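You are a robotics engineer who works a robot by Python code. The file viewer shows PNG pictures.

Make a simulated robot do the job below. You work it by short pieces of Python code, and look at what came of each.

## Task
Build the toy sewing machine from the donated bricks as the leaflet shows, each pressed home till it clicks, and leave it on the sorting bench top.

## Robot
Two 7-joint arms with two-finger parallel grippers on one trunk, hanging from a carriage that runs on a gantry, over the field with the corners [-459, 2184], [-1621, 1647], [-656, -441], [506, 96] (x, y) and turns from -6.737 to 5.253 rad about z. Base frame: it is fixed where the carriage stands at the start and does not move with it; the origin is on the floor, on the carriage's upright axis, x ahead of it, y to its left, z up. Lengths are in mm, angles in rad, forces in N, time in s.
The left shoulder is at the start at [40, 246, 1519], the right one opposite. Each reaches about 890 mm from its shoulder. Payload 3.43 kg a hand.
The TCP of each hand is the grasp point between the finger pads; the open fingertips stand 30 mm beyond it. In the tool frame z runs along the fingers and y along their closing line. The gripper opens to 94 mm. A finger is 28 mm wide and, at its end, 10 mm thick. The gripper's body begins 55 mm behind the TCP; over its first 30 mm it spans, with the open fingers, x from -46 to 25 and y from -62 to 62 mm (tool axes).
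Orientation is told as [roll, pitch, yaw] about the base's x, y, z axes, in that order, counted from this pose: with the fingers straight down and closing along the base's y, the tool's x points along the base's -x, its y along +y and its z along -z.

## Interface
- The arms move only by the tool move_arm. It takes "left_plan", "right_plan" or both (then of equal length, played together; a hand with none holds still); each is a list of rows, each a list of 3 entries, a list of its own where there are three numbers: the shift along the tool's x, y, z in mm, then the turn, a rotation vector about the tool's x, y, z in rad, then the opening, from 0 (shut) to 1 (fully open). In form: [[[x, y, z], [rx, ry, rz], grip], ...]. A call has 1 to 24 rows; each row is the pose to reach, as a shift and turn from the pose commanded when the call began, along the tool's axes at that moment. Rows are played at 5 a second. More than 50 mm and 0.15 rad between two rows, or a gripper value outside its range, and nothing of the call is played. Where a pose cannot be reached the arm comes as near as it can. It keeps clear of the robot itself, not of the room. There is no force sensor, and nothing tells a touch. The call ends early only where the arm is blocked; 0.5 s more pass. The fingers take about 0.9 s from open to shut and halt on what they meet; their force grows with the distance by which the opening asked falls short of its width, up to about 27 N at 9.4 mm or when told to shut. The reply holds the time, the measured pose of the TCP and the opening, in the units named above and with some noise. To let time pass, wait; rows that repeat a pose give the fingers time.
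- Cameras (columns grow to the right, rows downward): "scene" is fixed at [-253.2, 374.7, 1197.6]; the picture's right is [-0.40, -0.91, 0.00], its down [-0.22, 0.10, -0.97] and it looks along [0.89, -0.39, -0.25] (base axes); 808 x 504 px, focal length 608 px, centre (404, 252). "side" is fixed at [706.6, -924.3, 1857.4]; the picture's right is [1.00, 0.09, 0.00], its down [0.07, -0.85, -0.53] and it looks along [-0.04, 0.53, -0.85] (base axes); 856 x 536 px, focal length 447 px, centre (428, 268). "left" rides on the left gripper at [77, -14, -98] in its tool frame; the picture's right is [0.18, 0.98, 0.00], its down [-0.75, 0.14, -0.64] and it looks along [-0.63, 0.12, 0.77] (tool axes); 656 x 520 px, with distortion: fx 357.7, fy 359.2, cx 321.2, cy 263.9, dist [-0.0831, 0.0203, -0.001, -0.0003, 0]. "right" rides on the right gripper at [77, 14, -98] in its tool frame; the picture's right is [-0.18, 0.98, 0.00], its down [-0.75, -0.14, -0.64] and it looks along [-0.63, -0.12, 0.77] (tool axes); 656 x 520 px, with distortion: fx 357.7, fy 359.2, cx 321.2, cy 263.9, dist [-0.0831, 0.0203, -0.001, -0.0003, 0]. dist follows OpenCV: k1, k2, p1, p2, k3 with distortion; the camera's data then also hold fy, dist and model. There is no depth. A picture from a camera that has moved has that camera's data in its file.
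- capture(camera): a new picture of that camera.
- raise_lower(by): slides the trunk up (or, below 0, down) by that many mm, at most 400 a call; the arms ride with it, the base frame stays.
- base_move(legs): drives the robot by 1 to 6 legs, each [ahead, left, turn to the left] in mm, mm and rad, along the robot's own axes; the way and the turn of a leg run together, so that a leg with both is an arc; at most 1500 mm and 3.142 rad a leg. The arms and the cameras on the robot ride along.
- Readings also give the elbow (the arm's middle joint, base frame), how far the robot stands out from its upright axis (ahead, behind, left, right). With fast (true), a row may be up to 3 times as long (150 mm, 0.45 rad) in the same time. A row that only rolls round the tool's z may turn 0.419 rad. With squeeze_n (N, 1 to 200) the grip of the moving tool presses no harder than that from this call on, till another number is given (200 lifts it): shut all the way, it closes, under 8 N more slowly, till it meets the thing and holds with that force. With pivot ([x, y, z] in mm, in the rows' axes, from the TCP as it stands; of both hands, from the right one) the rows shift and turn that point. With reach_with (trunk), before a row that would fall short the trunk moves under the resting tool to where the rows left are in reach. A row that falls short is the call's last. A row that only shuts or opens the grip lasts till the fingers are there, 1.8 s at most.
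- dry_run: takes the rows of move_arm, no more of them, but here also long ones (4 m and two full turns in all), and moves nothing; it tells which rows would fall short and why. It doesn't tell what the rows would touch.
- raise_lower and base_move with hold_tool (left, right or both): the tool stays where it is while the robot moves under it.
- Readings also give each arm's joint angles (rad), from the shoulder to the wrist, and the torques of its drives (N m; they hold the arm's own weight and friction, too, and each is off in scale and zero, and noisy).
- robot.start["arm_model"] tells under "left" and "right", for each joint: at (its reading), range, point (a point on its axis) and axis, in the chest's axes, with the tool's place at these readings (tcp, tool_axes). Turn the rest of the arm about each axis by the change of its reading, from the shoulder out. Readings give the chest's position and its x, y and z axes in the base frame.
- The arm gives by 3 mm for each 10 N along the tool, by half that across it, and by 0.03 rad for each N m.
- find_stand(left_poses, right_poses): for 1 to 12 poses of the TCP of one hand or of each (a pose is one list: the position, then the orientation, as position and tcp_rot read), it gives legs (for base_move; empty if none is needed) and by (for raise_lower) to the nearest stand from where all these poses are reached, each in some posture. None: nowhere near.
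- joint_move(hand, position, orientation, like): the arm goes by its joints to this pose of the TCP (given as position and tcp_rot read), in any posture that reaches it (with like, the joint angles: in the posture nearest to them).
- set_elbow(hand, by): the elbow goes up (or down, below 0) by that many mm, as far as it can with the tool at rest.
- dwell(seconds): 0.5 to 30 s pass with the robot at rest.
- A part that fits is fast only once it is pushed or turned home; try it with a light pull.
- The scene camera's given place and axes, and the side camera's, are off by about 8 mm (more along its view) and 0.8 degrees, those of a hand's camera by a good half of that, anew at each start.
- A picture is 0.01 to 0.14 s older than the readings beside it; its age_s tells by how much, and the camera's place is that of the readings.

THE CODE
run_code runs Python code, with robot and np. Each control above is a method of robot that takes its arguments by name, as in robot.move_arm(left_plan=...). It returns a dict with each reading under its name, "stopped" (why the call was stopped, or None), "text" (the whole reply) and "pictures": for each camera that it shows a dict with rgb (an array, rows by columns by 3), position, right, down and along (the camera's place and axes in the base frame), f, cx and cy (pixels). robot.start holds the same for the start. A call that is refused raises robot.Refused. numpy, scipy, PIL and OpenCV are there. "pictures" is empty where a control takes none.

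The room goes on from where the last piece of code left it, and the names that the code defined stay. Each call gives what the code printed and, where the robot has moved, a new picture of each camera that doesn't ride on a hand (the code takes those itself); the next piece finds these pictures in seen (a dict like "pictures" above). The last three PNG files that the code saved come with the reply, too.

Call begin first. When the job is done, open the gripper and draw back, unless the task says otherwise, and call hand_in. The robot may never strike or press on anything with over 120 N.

Request:
begin()

```text
The code runs in /workdir/runs/start0.
time_s: 0.0
left_position: [586.8, 41.5, 1109.7]
left_tcp_rot: [0.0, 0.0, -0.001]
left_finger_gap: 94.1
left_joint angles: [0.593, -0.208, -0.293, 1.138, -0.009, -1.763, 0.365]
left_joint torques: [25.9, -7.48, -0.73, 11.65, -0.15, -0.43, -0.02]
left_elbow: [249.6, 165.7, 1261.0]
right_position: [451.4, -446.7, 1037.6]
right_tcp_rot: [0.0, 0.001, 0.0]
right_finger_gap: 93.7
right_joint angles: [0.175, 0.086, 0.443, 1.56, 0.01, -1.756, -0.461]
right_joint torques: [15.58, 5.43, -0.91, 13.13, -0.2, -0.05, -0.05]
right_elbow: [126.9, -290.2, 1194.1]
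trunk travel left (down, up): [-752.0, 29.0]
robot x, y, heading: [-0.9, 0.0, 0.001]
stands out: [636.0, 94.0, 314.0, 509.0]
chest position: [-0.3, -0.6, 1518.2]
chest axes: [[1.0, 0.0, 0.0], [0.0, 1.0, 0.0], [0.0, 0.0, 1.0]]
at 0 s; pictures: scene, side
```

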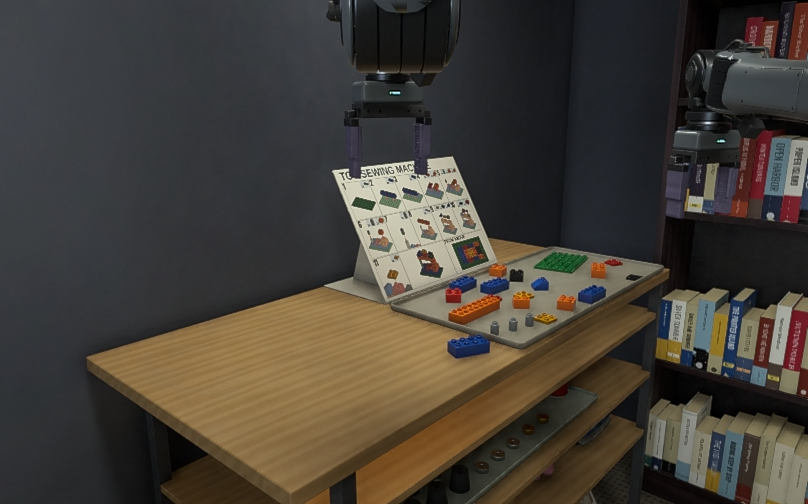

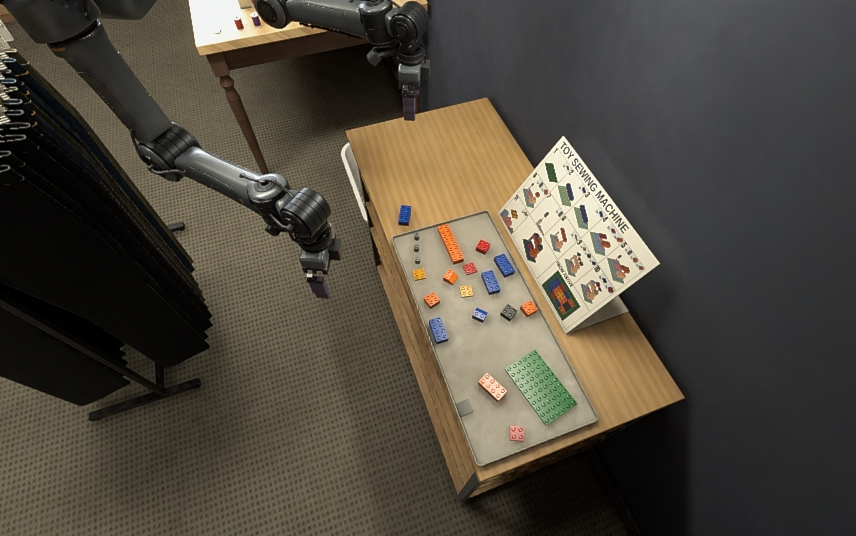

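```python
import json, time
from PIL import Image
def desc(d,ind=0):
    for k,v in d.items():
        if isinstance(v,dict):
            print(' '*ind+k+':'); desc(v,ind+2)
        elif isinstance(v,np.ndarray) and v.size>20:
            print(' '*ind+k, v.shape)
        else: print(' '*ind+k, v)
desc(robot.start)
print([m for m in dir(robot) if not m.startswith('_')])
for c in ['left','right']:
    r=robot.capture(camera=c)
    p=r['pictures'][c]
    Image.fromarray(p['rgb']).save(c+'.png')
desc(r)
```

```text
stopped None
text time_s: 0.0
left_position: [586.8, 41.5, 1109.7]
left_tcp_rot: [0.0, 0.0, -0.001]
left_finger_gap: 94.1
left_joint angles: [0.593, -0.208, -0.293, 1.138, -0.009, -1.763, 0.365]
left_joint torques: [25.9, -7.48, -0.73, 11.65, -0.15, -0.43, -0.02]
left_elbow: [249.6, 165.7, 1261.0]
right_position: [451.4, -446.7, 1037.6]
right_tcp_rot: [0.0, 0.001, 0.0]
right_finger_gap: 93.7
right_joint angles: [0.175, 0.086, 0.443, 1.56, 0.01, -1.756, -0.461]
right_joint torques: [15.58, 5.43, -0.91, 13.13, -0.2, -0.05, -0.05]
right_elbow: [126.9, -290.2, 1194.1]
trunk travel left (down, up): [-752.0, 29.0]
robot x, y, heading: [-0.9, 0.0, 0.001]
stands out: [636.0, 94.0, 314.0, 509.0]
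chest position: [-0.3, -0.6, 1518.2]
chest axes: [[1.0, 0.0, 0.0], [0.0, 1.0, 0.0], [0.0, 0.0, 1.0]]
time_s 0.0
left_position [586.8, 41.5, 1109.7]
left_tcp_rot [0.0, 0.0, -0.001]
left_finger_gap 94.1
left_joint angles [0.593, -0.208, -0.293, 1.138, -0.009, -1.763, 0.365]
left_joint torques [25.9, -7.48, -0.73, 11.65, -0.15, -0.43, -0.02]
left_elbow [249.6, 165.7, 1261.0]
right_position [451.4, -446.7, 1037.6]
right_tcp_rot [0.0, 0.001, 0.0]
right_finger_gap 93.7
right_joint angles [0.175, 0.086, 0.443, 1.56, 0.01, -1.756, -0.461]
right_joint torques [15.58, 5.43, -0.91, 13.13, -0.2, -0.05, -0.05]
right_elbow [126.9, -290.2, 1194.1]
trunk travel left (down, up) [-752.0, 29.0]
robot x, y, heading [-0.9, 0.0, 0.001]
stands out [636.0, 94.0, 314.0, 509.0]
chest position [-0.3, -0.6, 1518.2]
chest axes [[1.0, 0.0, 0.0], [0.0, 1.0, 0.0], [0.0, 0.0, 1.0]]
pictures:
  scene:
    position [-253.2  374.7 1197.6]
    right [-0.4046 -0.9145  0.    ]
    down [-0.2242  0.0992 -0.9695]
    along [ 0.8866 -0.3923 -0.2452]
    f 607.6
    cx 404.0
    cy 252.0
    age_s 0.028
    rgb (504, 808, 3)
  right:
    position [ 374.  -431.1 1136.4]
    right [ 0.1835  0.983  -0.0012]
    down [ 0.7536 -0.14    0.6422]
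    along [ 0.6312 -0.1188 -0.7665]
    f 357.7
    cx 321.2
    cy 263.9
    fy 359.2
    dist [-0.0831  0.0203 -0.001  -0.0003  0.    ]
    model radial
    age_s 0.053
    rgb (520, 656, 3)
  left:
    position [ 509.9   26.9 1208.6]
    right [-1.843e-01  9.829e-01  2.000e-04]
    down [0.7536 0.1412 0.642 ]
    along [ 0.6309  0.1184 -0.7668]
    f 357.7
    cx 321.2
    cy 263.9
    fy 359.2
    dist [-0.0831  0.0203 -0.001  -0.0003  0.    ]
    model radial
    age_s 0.036
    rgb (520, 656, 3)
  side:
    position [ 706.6 -924.3 1857.4]
    right [0.9964 0.0851 0.    ]
    down [ 0.0723 -0.8467 -0.5272]
    along [-0.0449  0.5253 -0.8497]
    f 447.0
    cx 428.0
    cy 268.0
    age_s 0.024
    rgb (536, 856, 3)
arm_model:
  left:
    at [0.59324, -0.20735, -0.29374, 1.13848, -0.00785, -1.76278, 0.36565]
    range [[-1.15192, 2.96706], [-0.40143, 2.56563], [-2.56563, 2.56563], [0.03491, 2.51327], [-1.46608, 1.46608], [-2.00713, 2.00713], [-3.00197, 3.00197]]
    point [[40.0, 173.2, 0.0], [40.0, 246.2, 0.0], [95.6, 225.3, -82.4], [249.1, 167.6, -256.6], [515.0, 68.2, -233.3], [586.6, 40.8, -218.3], [586.6, 40.8, -273.3]]
    axis [[0.0, -1.0, 0.0], [0.8291, 0.0, 0.5591], [-0.5471, 0.2059, 0.8114], [-0.3502, -0.9367, 0.0015], [-0.1783, 0.0683, 0.9816], [-0.3575, -0.9339, 0.0], [-0.0001, 0.0001, 1.0]]
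    slides [False, False, False, False, False, False, False]
    tcp [586.6, 40.8, -408.3]
    tool_axes [[-1.0, 0.0, -0.0001], [0.0, 1.0, -0.0001], [0.0001, -0.0001, -1.0]]
  right:
    at [0.17401, 0.08604, 0.44331, 1.5612, 0.01047, -1.75493, -0.46129]
    range [[-1.15192, 2.96706], [-0.40143, 2.56563], [-2.56563, 2.56563], [0.03491, 2.51327], [-1.46608, 1.46608], [-2.00713, 2.00713], [-3.00197, 3.00197]]
    point [[40.0, -173.2, 0.0], [40.0, -246.2, 0.0], [57.5, -254.9, -99.7], [126.0, -288.6, -326.4], [381.6, -412.4, -305.3], [450.4, -446.6, -291.0], [450.4, -446.6, -346.0]]
    axis [[0.0, -1.0, 0.0], [-0.9849, 0.0, -0.1731], [0.1724, -0.0859, -0.9813], [-0.436, -0.9, 0.0022], [0.1639, -0.0818, -0.9831], [-0.4452, -0.8954, 0.0003], [-0.0001, -0.0003, -1.0]]
    slides [False, False, False, False, False, False, False]
    tcp [450.4, -446.7, -481.0]
    tool_axes [[-1.0, 0.0001, 0.0001], [0.0001, 1.0, -0.0003], [-0.0001, -0.0003, -1.0]]
['Refused', 'start']
stopped None
text taken
taken 
pictures:
  right:
    position [ 374.  -431.1 1136.4]
    right [ 0.1835  0.983  -0.0012]
    down [ 0.7536 -0.14    0.6422]
    along [ 0.6312 -0.1188 -0.7665]
    f 357.7
    cx 321.2
    cy 263.9
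    fy 359.2
    dist [-0.0831  0.0203 -0.001  -0.0003  0.    ]
    model radial
    age_s 0.053
    rgb (520, 656, 3)
at 0 s; pictures: left.png, right.png
```

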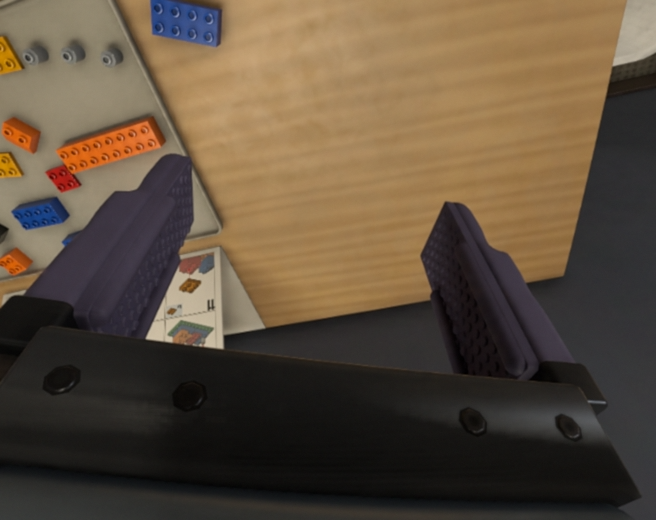

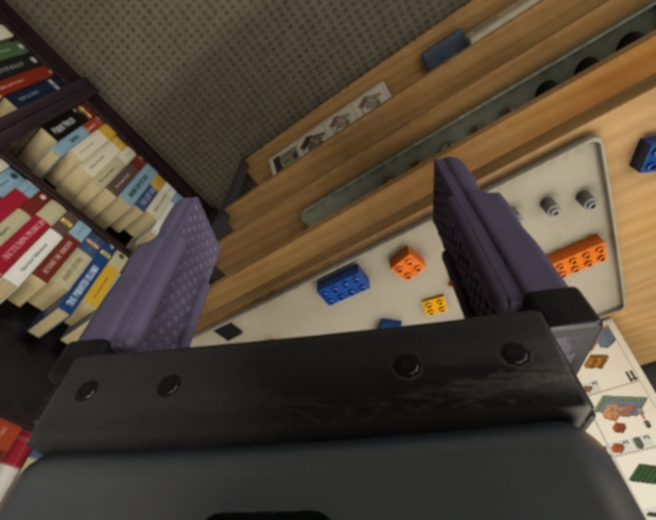

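```python
lib = r'''
import numpy as np, cv2, time, pickle
from PIL import Image, ImageDraw
from scipy.spatial.transform import Rotation as Rot
np.set_printoptions(precision=2, suppress=True, linewidth=160)
R0=np.diag([-1.,1.,-1.])
def rpy2R(rpy): return Rot.from_euler('xyz',rpy).as_matrix()@R0
def R2rpy(R): return Rot.from_matrix(R@R0.T).as_euler('xyz')
def camK(p):
    K=np.array([[p['f'],0,p['cx']],[0,p.get('fy',p['f']),p['cy']],[0,0,1.]])
    d=np.array(p.get('dist',[0,0,0,0,0]),float)
    return K,d
def camR(p):
    M=np.array([p['right'],p['down'],p['along']],float).T
    u,s,vt=np.linalg.svd(M); return u@vt
def ray(p,uv):
    K,d=camK(p)
    uv=np.array(uv,float).reshape(-1,1,2)
    n=cv2.undistortPointsIter(uv,K,d,None,None,(3,50,1e-9)).reshape(-1,2)
    v=np.c_[n,np.ones(len(n))]@camR(p).T
    return v/np.linalg.norm(v,axis=1)[:,None]
def onz(p,uv,z):
    v=ray(p,uv); o=np.array(p['position'],float)
    r=o+v*((z-o[2])/v[:,2])[:,None]
    return r[0] if np.ndim(uv)==1 else r
def proj(p,P):
    K,d=camK(p); P=np.array(P,float); one=P.ndim==1
    Q=(P.reshape(-1,3)-np.array(p['position'],float))@camR(p)
    x=Q[:,0]/Q[:,2]; y=Q[:,1]/Q[:,2]; r2=x*x+y*y
    k=1+d[0]*r2+d[1]*r2*r2+d[4]*r2**3
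    xd=x*k+2*d[2]*x*y+d[3]*(r2+2*x*x); yd=y*k+d[2]*(r2+2*y*y)+2*d[3]*x*y
    r=np.c_[K[0,0]*xd+K[0,2],K[1,1]*yd+K[1,2]]
    return r[0] if one else r
def tri(obs):
    A=np.zeros((3,3)); b=np.zeros(3)
    for p,uv in obs:
        v=ray(p,uv)[0]; M=np.eye(3)-np.outer(v,v); A+=M; b+=M@np.array(p['position'],float)
    X=np.linalg.solve(A,b)
    return X,[float(np.round(np.linalg.norm(proj(p,X)-np.array(uv)),2)) for p,uv in obs]
def crop(img,box,s,name=None,grid=0):
    if isinstance(img,dict): img=img['rgb']
    x0,y0,x1,y1=[int(round(b)) for b in box]
    im=Image.fromarray(img).crop((x0,y0,x1,y1)).resize((int((x1-x0)*s),int((y1-y0)*s)),Image.BICUBIC)
    if grid:
        d=ImageDraw.Draw(im)
        for x in range((x0//grid+1)*grid,x1,grid):
            d.line([((x-x0+.5)*s,0),((x-x0+.5)*s,8)],fill=(255,255,0)); d.text(((x-x0+.5)*s+2,8),str(x),fill=(255,255,0))
        for y in range((y0//grid+1)*grid,y1,grid):
            d.line([(0,(y-y0+.5)*s),(8,(y-y0+.5)*s)],fill=(255,255,0)); d.text((10,(y-y0+.5)*s-5),str(y),fill=(255,255,0))
    if name: im.save(name)
    return im
'''
open('lib.py','w').write(lib); exec(lib)
S=robot.start['pictures']
sc,sd=S['scene'],S['side']
for n,a,b in [('bench near-left front',(292,495),(347,131)),('bench back-left',(87,358),(487,98)),('blue',(468,341),(404,213)),('leaflet TL',(333,170),(563,136)),('leaflet TR',(453,156),(659,263)),('leaflet BL',(386,303),(499,213)),('leaflet BR',(497,264),(566,333)),('green',(561,262),(541,387)),('red',(613,262),(517,433)),('bench right front',(669,270),(464,499))]:
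    print(n,tri([(sc,a),(sd,b)]))
crop(sc,(320,140,680,370),3.5,'a.png',20)
crop(sd,(380,120,680,480),3.5,'b.png',20)
```

```text
bench near-left front (array([319.53, 259.93, 789.11]), [7.52, 2.35])
bench back-left (array([802.16, 479.5 , 789.27]), [3.37, 1.58])
blue (array([561.28, -96.72, 812.14]), [2.8, 1.53])
leaflet TL (array([ 975.94,   -3.69, 1054.87]), [1.85, 1.58])
leaflet TR (array([1148.29, -380.13, 1056.11]), [1.92, 2.43])
leaflet BL (array([843.55, -63.75, 796.4 ]), [3.74, 2.58])
leaflet BR (array([1015.43, -438.31,  793.37]), [2.76, 2.72])
green (array([ 944.9 , -584.44,  798.54]), [2.02, 2.08])
red (array([ 884.38, -696.16,  801.21]), [2.47, 2.62])
bench right front (array([ 790.25, -821.84,  784.  ]), [8.13, 8.79])
at 0 s; pictures: a.png, b.png
```

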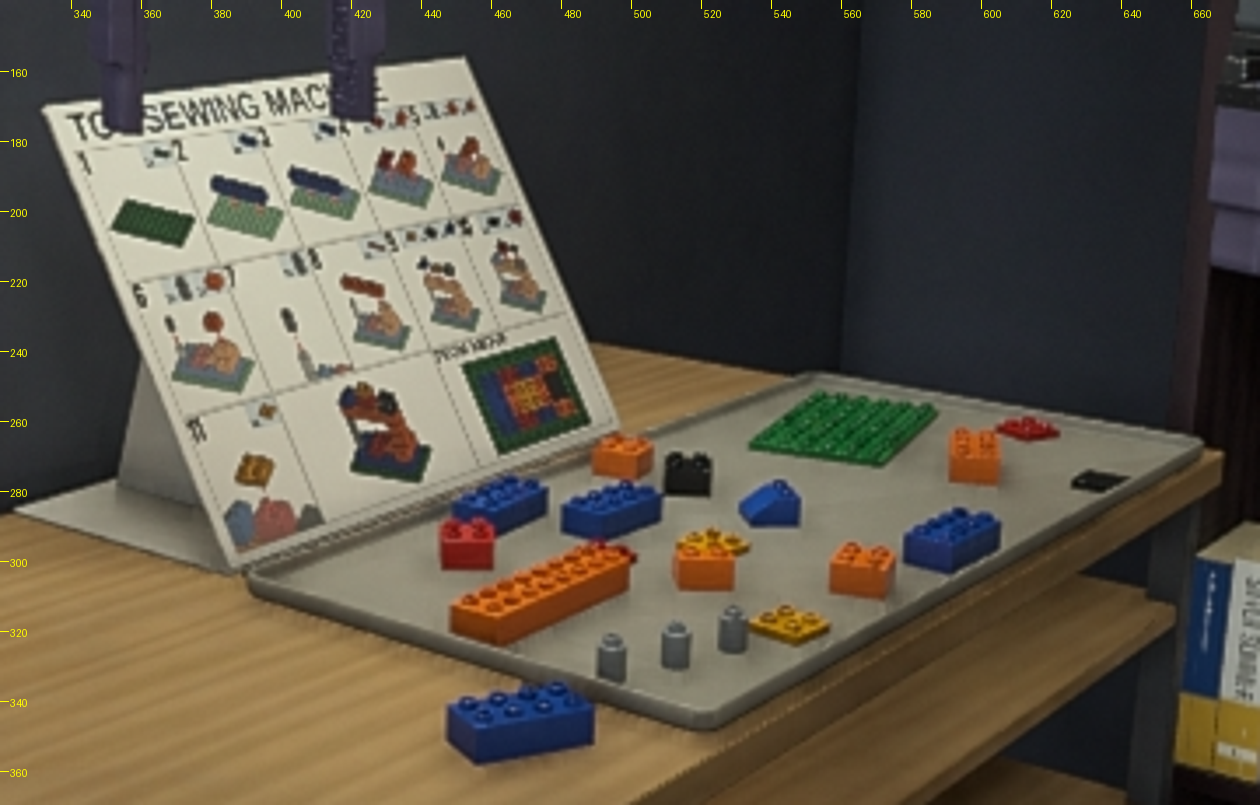

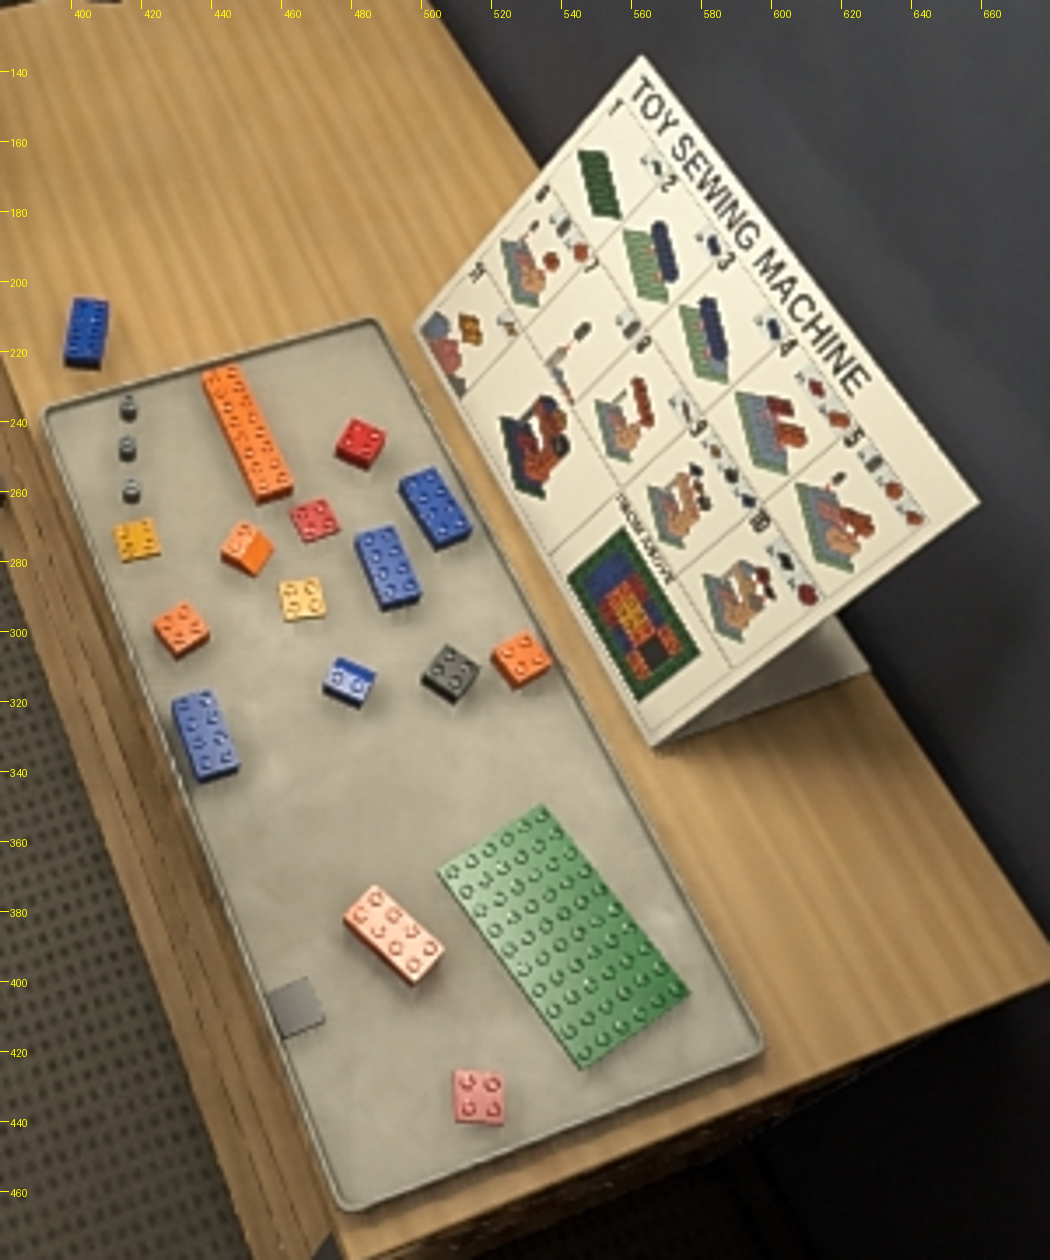

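```python
lib2 = r'''
PHI=0.433
RB=Rot.from_euler('z',PHI).as_matrix()   # bench axes (u ahead, v left) in base
def toB(P): return np.array(P,float)@RB
def frB(P): return np.array(P,float)@RB.T
def picB(p):
    q=dict(p)
    for k in ('position','right','down','along'): q[k]=toB(p[k])
    return q
def RofB(yaw=0,pitch=0,roll=0): return rpy2R([roll,pitch,yaw])
last={}
def meas(h,r=None):
    r=r or last
    return toB(r[h+'_position']), RB.T@rpy2R(r[h+'_tcp_rot'])
CMD={}; GR={'left':1.0,'right':1.0}
def upd(r):
    for k,v in r.items():
        if k!='pictures': last[k]=v
    return r
def sync(h=None):
    for k in ([h] if h else ['left','right']): CMD[k]=meas(k)
def show(h=None):
    for k in ([h] if h else ['left','right']):
        p,R=meas(k); print(k,'pos',p,'rpy',np.round(R2rpy(R),3).tolist(),'gap',last[k+'_finger_gap'],'cmd-meas',CMD[k][0]-p,'q',last[k+'_joint angles'])
def mkrows(h,way,step=45,astep=0.13):
    # way: list of (pos,R,grip) in bench frame; gives absolute poses
    p0,R0_=CMD[h]; g0=GR[h]; out=[]
    for p,R,g in way:
        p=p0 if p is None else np.array(p,float); R=R0_ if R is None else R; g=g0 if g is None else g
        rv=Rot.from_matrix(R0_.T@R).as_rotvec()
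        a=astep
        n=max(1,int(np.ceil(np.linalg.norm(p-p0)/step-1e-9)),int(np.ceil(np.linalg.norm(rv)/a-1e-9)))
        for i in range(1,n+1):
            out.append((p0+(p-p0)*i/n,R0_@Rot.from_rotvec(rv*i/n).as_matrix(),g))
        p0,R0_,g0=p,R,g
    return out
def rel(h,rows):
    p0,R0_=CMD[h]
    return [[[float(x) for x in R0_.T@(p-p0)],[float(x) for x in Rot.from_matrix(R0_.T@R).as_rotvec()],float(g)] for p,R,g in rows]
def play(h,rows,**kw):
    for i in range(0,len(rows),24):
        ch=rows[i:i+24]
        r=upd(robot.move_arm(**{h+'_plan':rel(h,ch)},**kw))
        CMD[h]=(ch[-1][0],ch[-1][1]); GR[h]=ch[-1][2]
        if r['stopped']:
            print('STOPPED',r['stopped']); print(r['text']); sync(h); raise RuntimeError('stopped')
        err=np.linalg.norm(meas(h)[0]-CMD[h][0])
        if 'short' in r['text']: print(r['text'])
    return r
def go(h,p=None,R=None,g=None,step=45,astep=0.13,**kw):
    return play(h,mkrows(h,[(p,R,g)],step,astep),**kw)
def dry(h,way):
    rows=[(np.array(p,float),R,1.0) for p,R in way]
    r=robot.dry_run(**{h+'_plan':rel(h,rows)}); return r['text']
def cap(c):
    r=robot.capture(camera=c); return picB(r['pictures'][c])
def base_uvh():
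    x,y,hd=last['robot x, y, heading']; b=toB([x,y,0]); return b[0],b[1],hd-PHI
def base_to(u,v,hd=0,**kw):
    u0,v0,h0=base_uvh(); d=np.array([u-u0,v-v0]); c,s=np.cos(h0),np.sin(h0)
    legs=[]
    if np.linalg.norm(d)>1: legs.append([float(c*d[0]+s*d[1]),float(-s*d[0]+c*d[1]),0.])
    if abs(hd-h0)>0.003: legs.append([0.,0.,float(hd-h0)])
    r=upd(robot.base_move(legs=legs,**kw)); 
    if r['stopped']: print(r['text'])
    sync(); return r
def trunk(by,**kw):
    r=upd(robot.raise_lower(by=by,**kw))
    if r['stopped']: print(r['text'])
    sync(); return r
def sv(p,name): Image.fromarray(p['rgb'] if isinstance(p,dict) else p).save(name)
'''
open('lib2.py','w').write(lib2); exec(lib2)
upd(robot.start); sync()
r=base_to(100,-110,0)
print(r['text']); show(); print(base_uvh())
X=[]
for i in range(6):
    r=upd(robot.dwell(seconds=0.5)); X.append(r['right_position']+r['right_tcp_rot']+[r['right_finger_gap']]+r['right_joint torques'])
print(np.array2string(np.array(X),precision=3))
```

```text
time_s: 2.8
left_position: [653.0, 224.6, 1110.0]
left_tcp_rot: [0.0, -0.001, 0.432]
left_finger_gap: 94.1
left_joint angles: [0.593, -0.208, -0.293, 1.138, -0.009, -1.763, 0.365]
left_joint torques: [25.82, -7.92, -0.9, 11.76, 0.0, -0.44, -0.04]
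left_elbow: [292.5, 197.4, 1263.9]
right_position: [732.4, -274.0, 1038.0]
right_tcp_rot: [-0.001, 0.001, 0.431]
right_finger_gap: 93.7
right_joint angles: [0.175, 0.086, 0.443, 1.56, 0.01, -1.756, -0.461]
right_joint torques: [16.0, 5.07, -0.89, 13.57, -0.21, -0.03, -0.06]
right_elbow: [370.3, -265.6, 1192.4]
trunk travel left (down, up): [-752.0, 29.0]
robot x, y, heading: [135.8, -53.6, 0.434]
stands out: [636.0, 94.0, 314.0, 509.0]
chest position: [136.0, -58.0, 1518.0]
chest axes: [[0.9083, 0.4184, 0.0], [-0.4184, 0.9083, 0.0001], [0.0, -0.0001, 1.0]]
left pos [ 686.98  -70.12 1110.  ] rpy [0.0, -0.001, -0.001] gap 94.1 cmd-meas [0. 0. 0.] q [0.593, -0.208, -0.293, 1.138, -0.009, -1.763, 0.365]
right pos [ 549.84 -556.02 1038.  ] rpy [-0.001, 0.001, -0.002] gap 93.7 cmd-meas [0. 0. 0.] q [0.175, 0.086, 0.443, 1.56, 0.01, -1.756, -0.461]
(np.float64(100.7768244927875), np.float64(-105.63442452699738), 0.0010000000000000009)
[[ 732.6   -273.8   1038.2     -0.001    0.001    0.431   93.7     15.69     5.28    -0.86    13.44    -0.2     -0.07    -0.03 ]
 [ 732.6   -273.8   1038.1     -0.001    0.001    0.431   93.7     15.67     5.45    -1.1     13.32    -0.2     -0.04    -0.02 ]
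 [ 732.6   -273.9   1038.1      0.       0.001    0.434   93.7     15.75     5.43    -0.87    13.37    -0.21    -0.06    -0.05 ]
 [ 732.6   -273.9   1038.2     -0.001    0.       0.431   93.7     15.46     5.43    -1.05    13.19    -0.19    -0.06    -0.05 ]
 [ 732.6   -273.9   1038.1     -0.001    0.001    0.434   93.7     15.57     5.12    -1.14    13.21    -0.24    -0.07    -0.03 ]
 [ 732.6   -273.9   1038.1      0.       0.       0.432   93.7     15.66     5.34    -1.21    13.36    -0.2     -0.07    -0.06 ]]
at 6 s; pictures: scene, side
```

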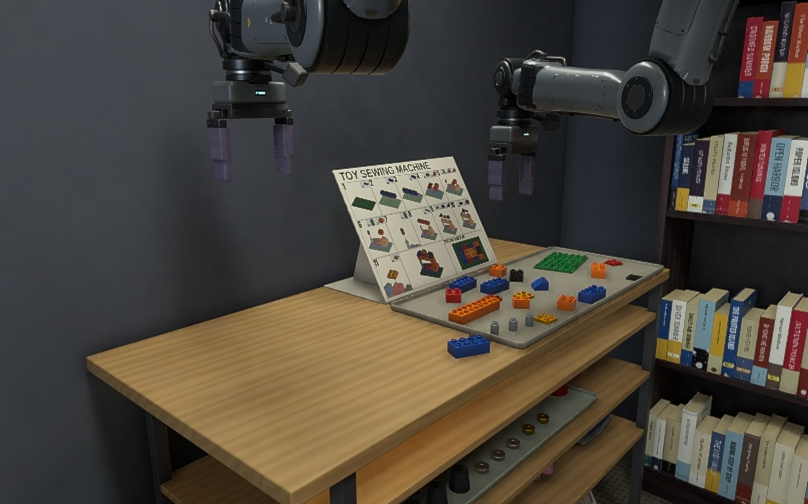

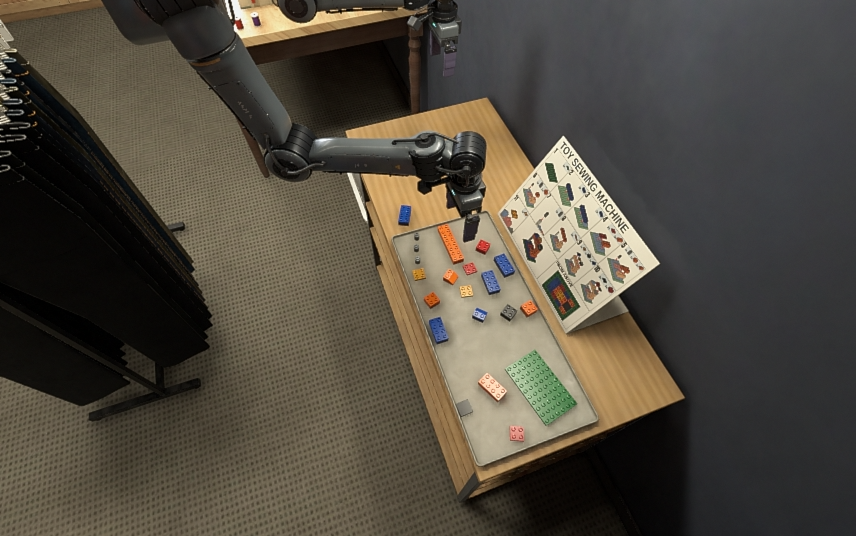

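```python
lib3=r'''
CAMT={'left':dict(position=np.array([77,-14,-98.]),right=[0.1843,0.9829,0],down=[-0.7536,0.1412,-0.642],along=[-0.6309,0.1184,0.7668]),
      'right':dict(position=np.array([77,14,-98.]),right=[-0.1843,0.9829,0],down=[-0.7536,-0.1412,-0.642],along=[-0.6309,-0.1184,0.7668])}
for k in CAMT: CAMT[k].update(f=357.7,fy=359.2,cx=321.2,cy=263.9,dist=[-0.0831,0.0203,-0.001,-0.0003,0])
def lookpose(h,T,R,dist,uv=(321,150)):
    d=ray(CAMT[h],uv)[0]
    return np.array(T,float)-R@(CAMT[h]['position']+d*dist)
def rectify(p,O,ex,ey,w,h,s):
    xs,ys=np.meshgrid((np.arange(int(w*s))+.5)/s,(np.arange(int(h*s))+.5)/s)
    P=np.array(O,float)+xs.reshape(-1,1)*np.array(ex,float)+ys.reshape(-1,1)*np.array(ey,float)
    uv=proj(p,P).astype(np.float32).reshape(xs.shape+(2,))
    return cv2.remap(p['rgb'],uv[...,0],uv[...,1],cv2.INTER_CUBIC)
'''
open('lib3.py','w').write(lib3); exec(lib3)
TL=np.array([884.,-413,1055]); TR=np.array([883.,-827,1055]); BL=np.array([739.,-412,795])
lex=(TR-TL)/np.linalg.norm(TR-TL); ley=(BL-TL)/np.linalg.norm(BL-TL); lnrm=np.cross(ley,lex); print(lnrm)
R=RofB(0,-0.7)
p=lookpose('right',TL+lex*207+ley*150,R,340,(321,170)); print(p)
print(dry('right',[(p,R)]))
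go('right',p,R); show('right')
L0=cap('right'); sv(L0,'a.png')
sv(rectify(L0,TL-20*lex-20*ley,lex,ley,460,340,3),'b.png')
```

```text
[-0.87  0.    0.49]
[ 625.44 -606.6  1042.2 ]
every row is in reach
right pos [ 626.96 -608.2  1041.7 ] rpy [0.0, -0.704, 0.003] gap 93.7 cmd-meas [-1.53  1.6   0.5 ] q [0.468, -0.213, 1.173, 1.494, -0.375, -1.187, -0.833]
at 8 s; pictures: scene, side, a.png, b.png
```

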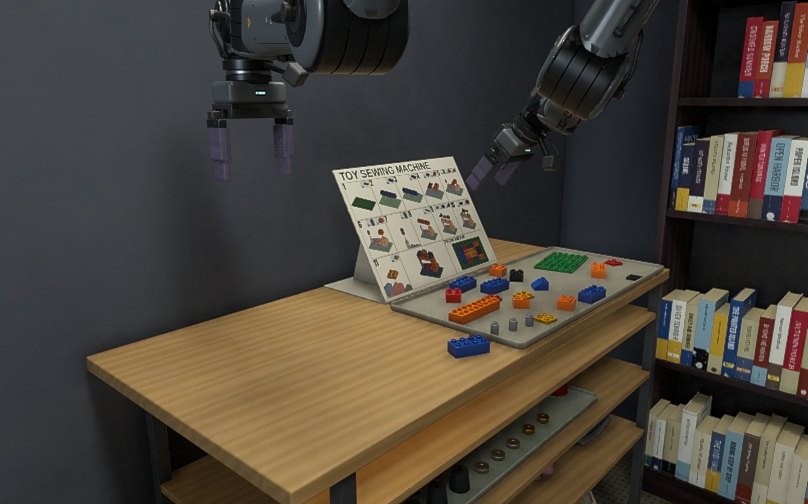

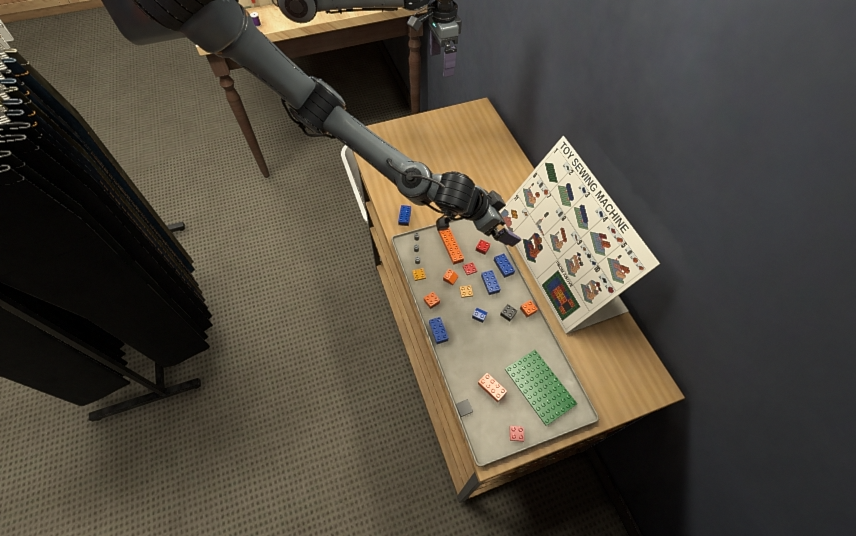

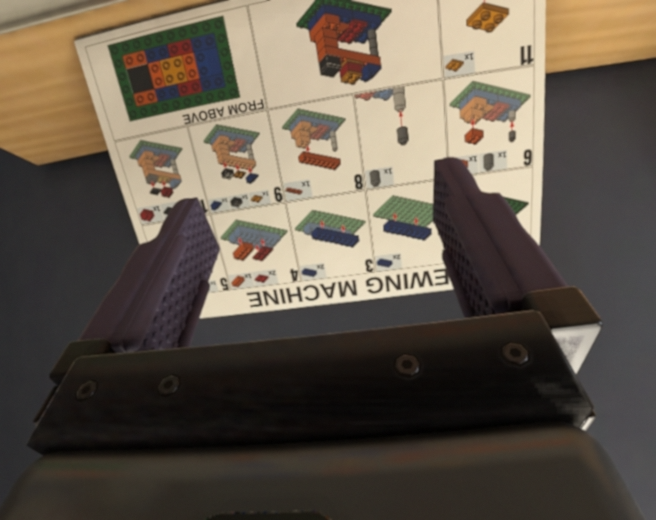

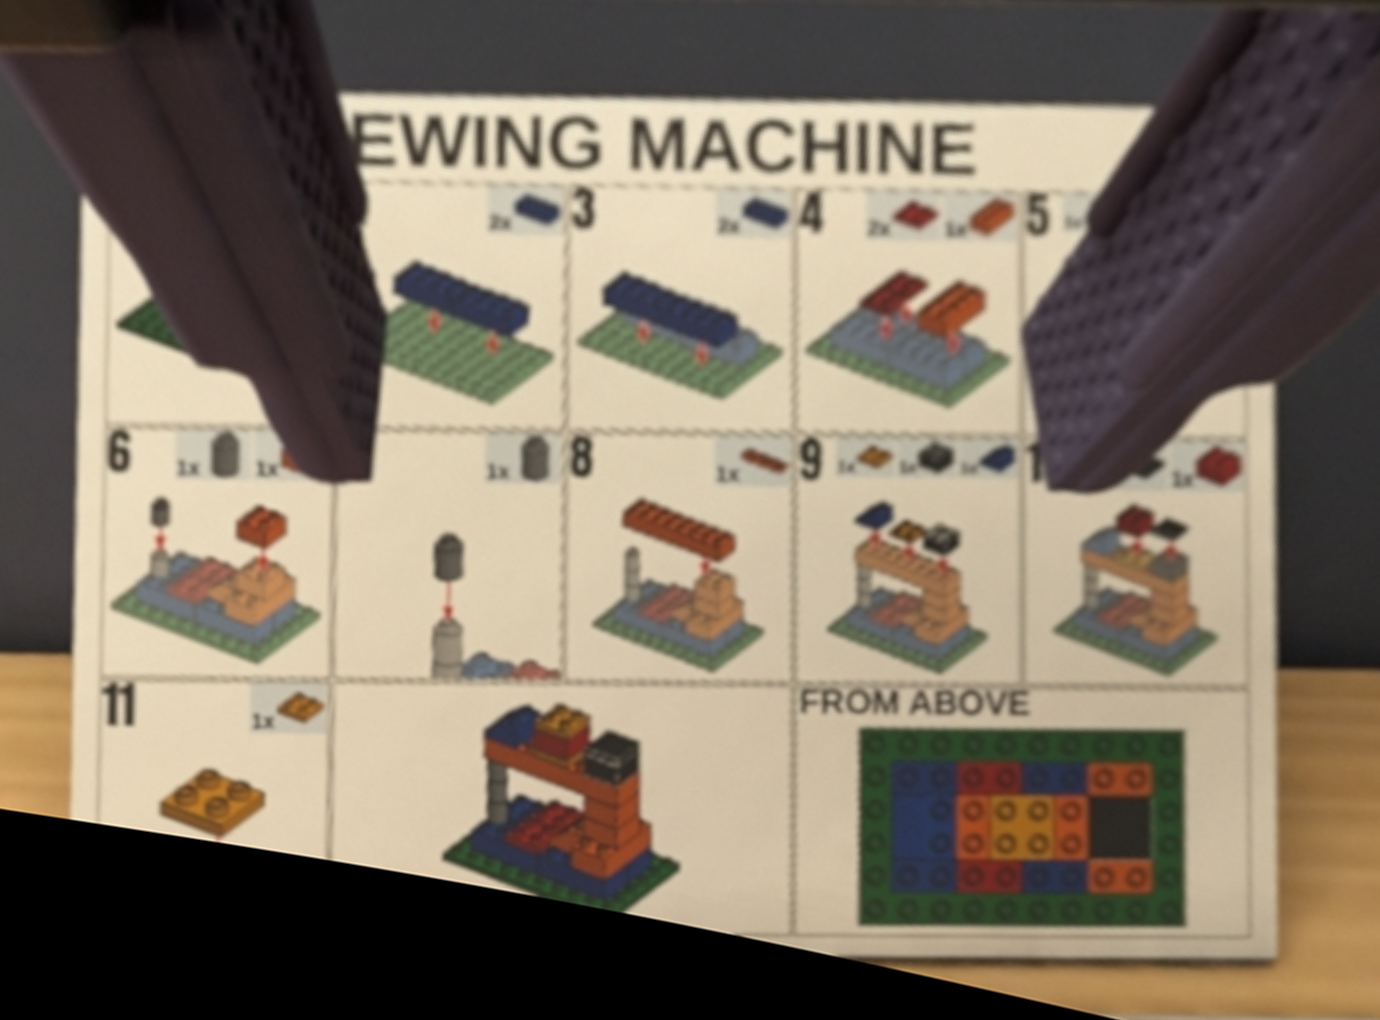

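```python
go('left',[560,-20,1180],RofB(0)); 
go('right',[560,-600,1120],RofB(0,-0.7))
trunk(-120); base_to(170,-115,0); show()
print(last['chest position'],last['right_elbow'],last['left_elbow'])
R=RofB(0,-0.7)
pan={}
for i in range(5):
    for j in range(3):
        pan[(j,i)]=TL+lex*(15+76*(i+.5))+ley*(42+83*(j+.5))
for k in [(0,0),(0,4),(2,0),(2,4)]:
    p=lookpose('right',pan[k],R,200,(321,160)); print(k,p,dry('right',[(p,R)]))
```

```text
time_s: 8.5
left_position: [575.5, 222.2, 1150.1]
left_tcp_rot: [0.0, -0.001, 0.433]
left_finger_gap: 94.1
left_joint angles: [0.38, -0.162, -0.288, 1.583, -0.096, -1.991, 0.415]
left_joint torques: [21.78, -7.36, -0.5, 11.0, -0.04, -0.62, -0.03]
left_elbow: [234.0, 187.6, 1224.4]
left hand out of reach, approached as far as the arm can: row 3 (row 3: the arm would meet the robot's body; short by 28.0 mm and 0.0 rad)
right_position: [823.4, -289.0, 1042.1]
right_tcp_rot: [0.002, -0.7, 0.433]
right_finger_gap: 93.7
right_joint angles: [0.466, -0.215, 1.173, 1.497, -0.374, -1.189, -0.833]
right_joint torques: [17.31, 3.57, -7.0, 12.17, -0.87, 0.44, -0.06]
right_elbow: [405.0, -160.2, 1222.8]
left joints allow a turn about the tool's z of: [0.0, -2.793]
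trunk travel left (down, up): [-752.0, 29.0]
robot x, y, heading: [135.8, -53.6, 0.436]
stands out: [565.0, 94.0, 312.0, 559.0]
chest position: [136.1, -58.0, 1518.3]
chest axes: [[0.9081, 0.4188, 0.0001], [-0.4188, 0.9081, 0.0], [-0.0001, -0.0001, 1.0]]
left pos [ 685.13  -52.19 1030.3 ] rpy [0.0, 0.0, -0.005] gap 94.1 cmd-meas [0. 0. 0.] q [0.377, -0.173, -0.272, 1.576, -0.134, -1.99, 0.44]
right pos [ 627.67 -612.16  999.7 ] rpy [0.001, -0.701, -0.001] gap 93.7 cmd-meas [0. 0. 0.] q [-0.099, 0.377, 0.625, 1.792, -1.154, -0.812, 0.771]
[203.6, -36.7, 1401.3] [397.4, -374.4, 1090.9] [302.0, 203.6, 1102.1]
(0, 0) [ 786.82 -464.78 1045.87] every row is in reach
(0, 4) [ 786.08 -768.78 1045.87] every row is in reach
(2, 0) [ 705.96 -464.23  900.89] every row is in reach
(2, 4) [ 705.23 -768.22  900.89] every row is in reach
at 14 s; pictures: scene, side
```

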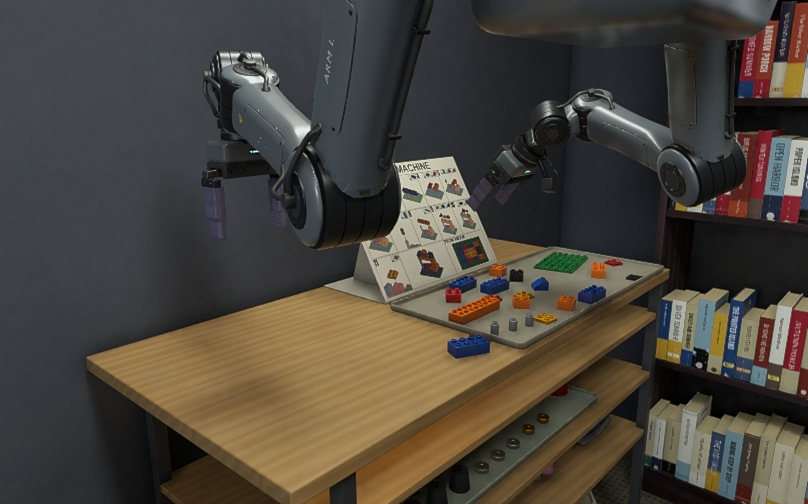

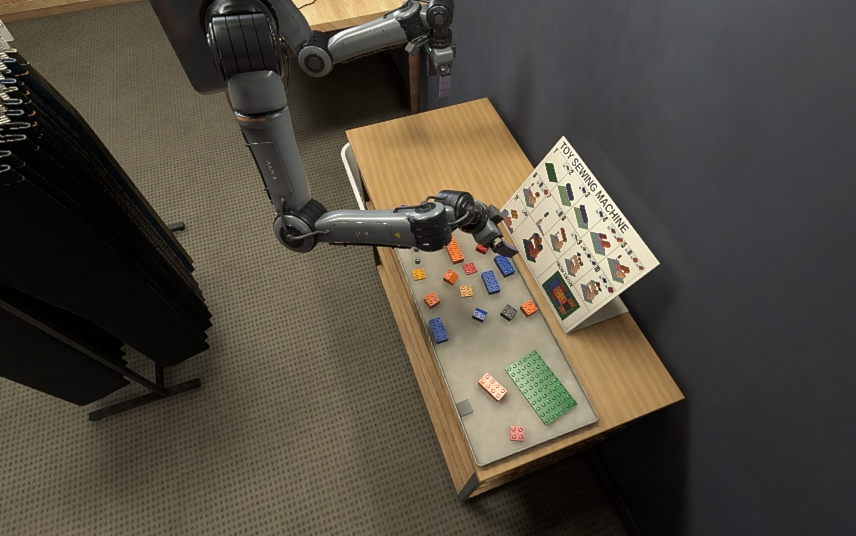

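```python
s=open('lib2.py').read()
s=s.replace("""        if 'short' in r['text']: print(r['text'])
""","""        if 'short by' in r['text'] or 'out of reach' in r['text']:
            print([l for l in r['text'].split('\\n') if 'short' in l or 'reach' in l]); sync(h); raise RuntimeError('short')
""")
open('lib2.py','w').write(s)
exec(s[s.index('def play'):s.index('def go(')])
R=RofB(0,-0.7)
LP={}
order=[(0,0),(0,1),(0,2),(0,3),(0,4),(1,4),(1,3),(1,2),(1,1),(1,0),(2,0),(2,1),(2,2),(2,3),(2,4)]
for k in order:
    p=lookpose('right',pan[k],R,200,(321,160))
    go('right',p,R); robot.dwell(seconds=0.5)
    LP[k]=[cap('right') for i in range(1)]
go('right',[620,-620,1020],R)
def panel(k,s=7,m=8):
    O=pan[k]-lex*(38+m)-ley*(41+m)
    return rectify(LP[k][0],O,lex,ley,76+2*m,83+2*m,s)
sv(np.vstack([np.hstack([panel((0,i),5) for i in range(3)]),np.hstack([panel((0,3),5),panel((0,4),5),panel((1,0),5)])]),'a.png')
sv(np.vstack([np.hstack([panel((1,i),5) for i in range(1,4)]),np.hstack([panel((1,4),5),panel((2,0),5),panel((2,1),5)])]),'b.png')
sv(LP[(1,2)][0],'c.png')
```

```text
at 36 s; pictures: scene, side, a.png, b.png, c.png
```

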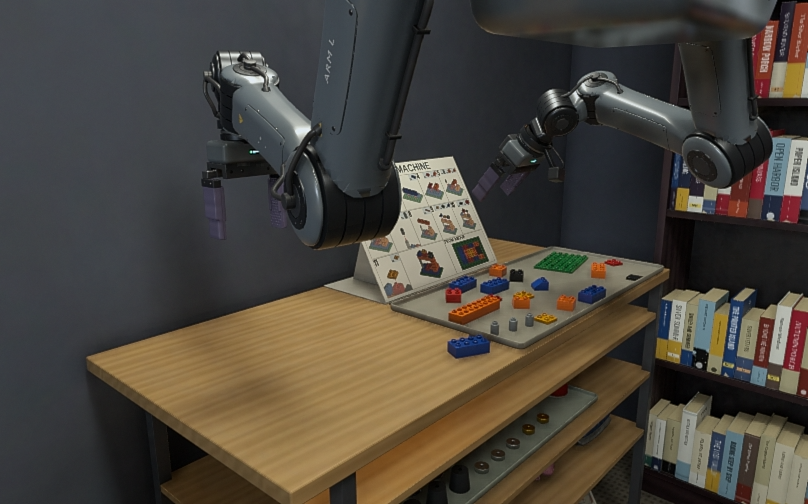

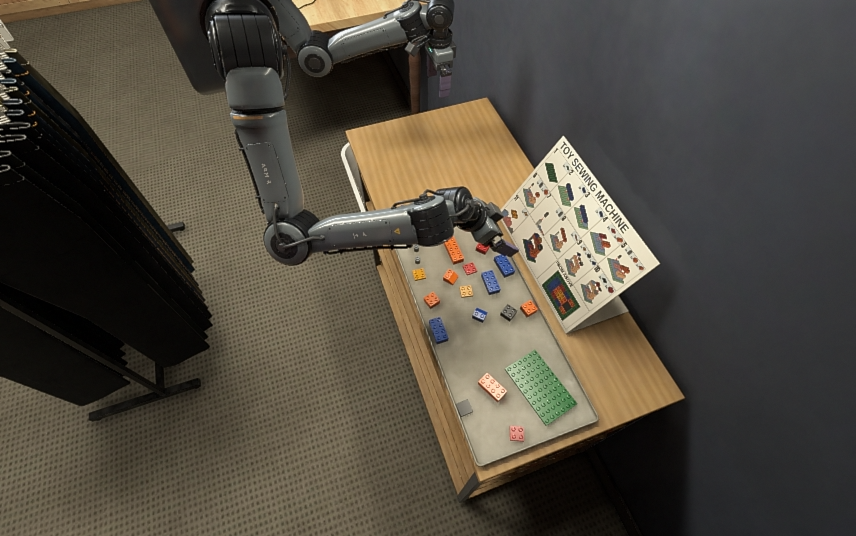

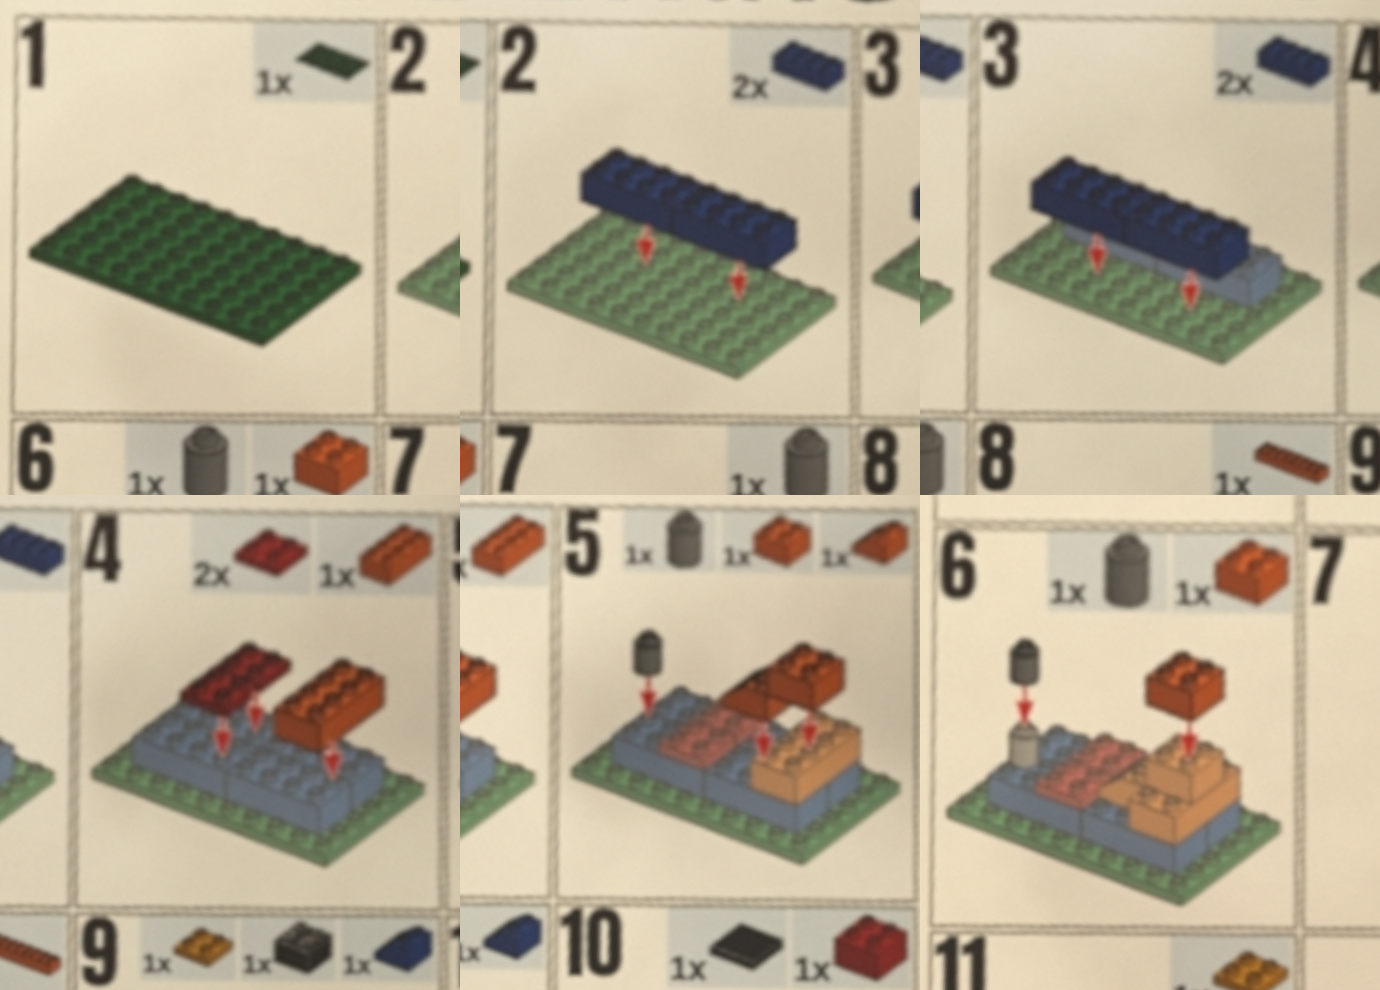

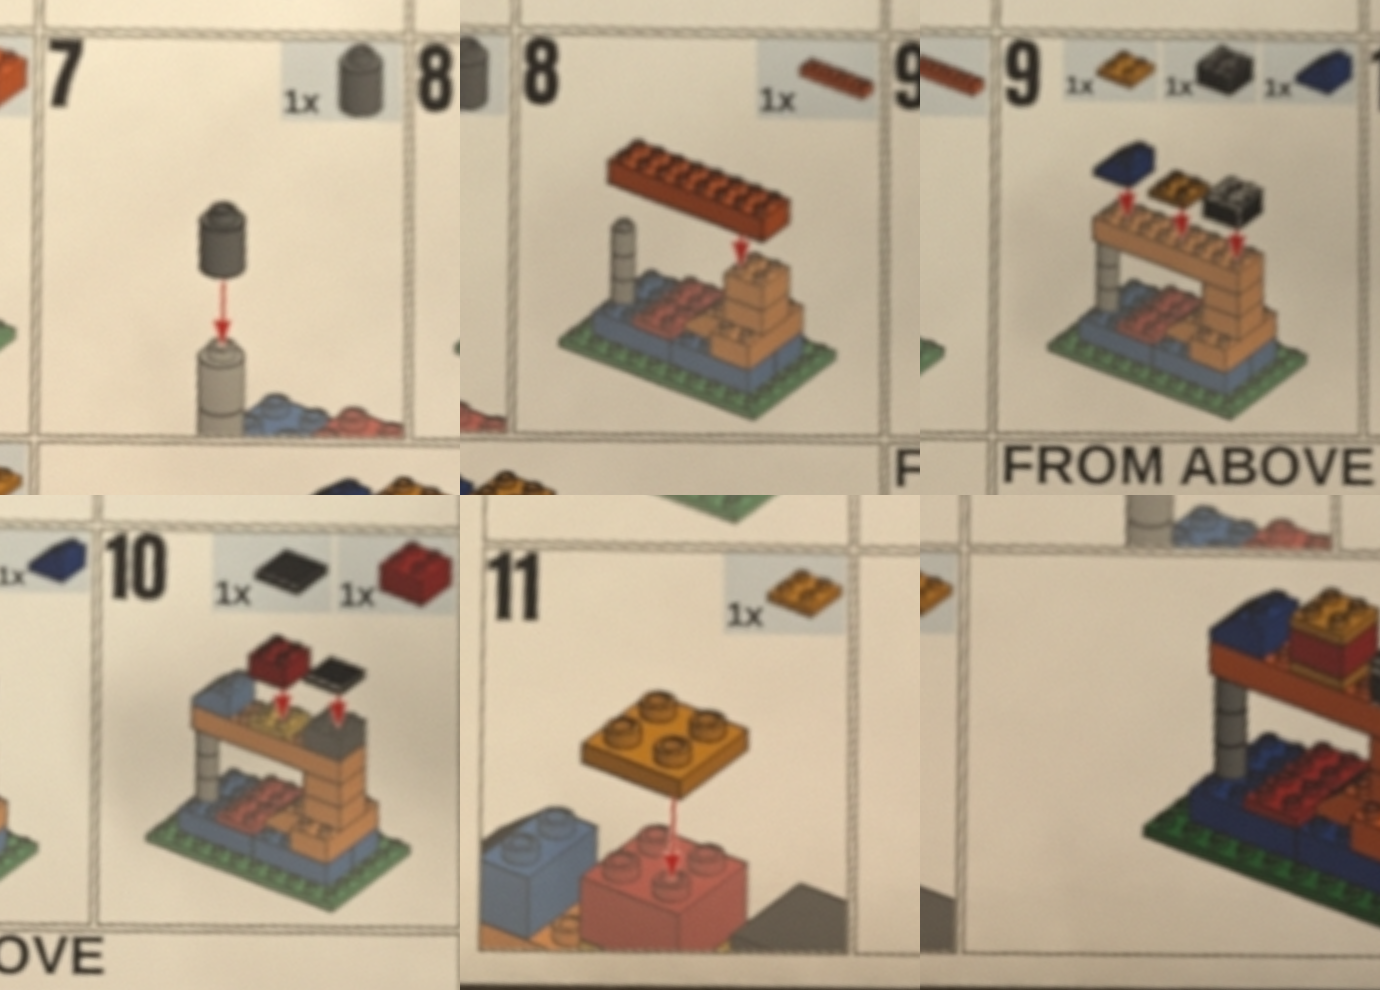

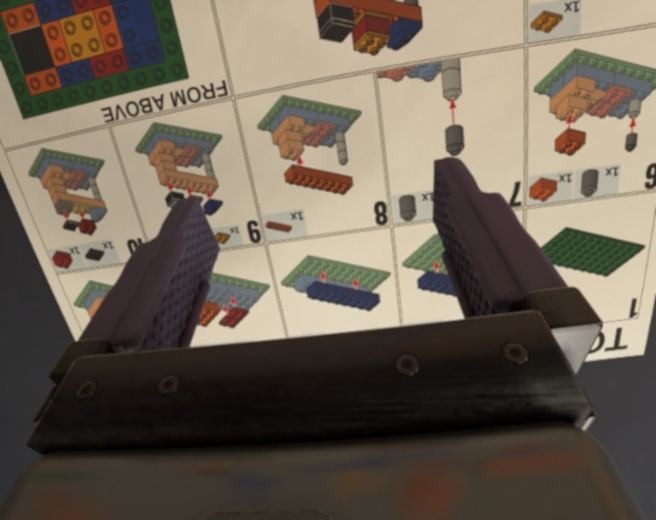

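```python
sv(np.hstack([panel((0,4),9,2),panel((1,0),9,2)]),'a.png')
O=TL+lex*(15+76*1.5)+ley*(42+83*2+5)
A=rectify(LP[(2,2)][0],O,lex,ley,100,90,8)
B=rectify(LP[(2,4)][0],TL+lex*(15+76*3+10)+ley*(42+83*2+5),lex,ley,135,90,8)
sv(A,'b.png'); sv(B,'c.png')
pickle.dump(LP,open('LP.pkl','wb'))
```

```text
at 36 s; pictures: a.png, b.png, c.png
```

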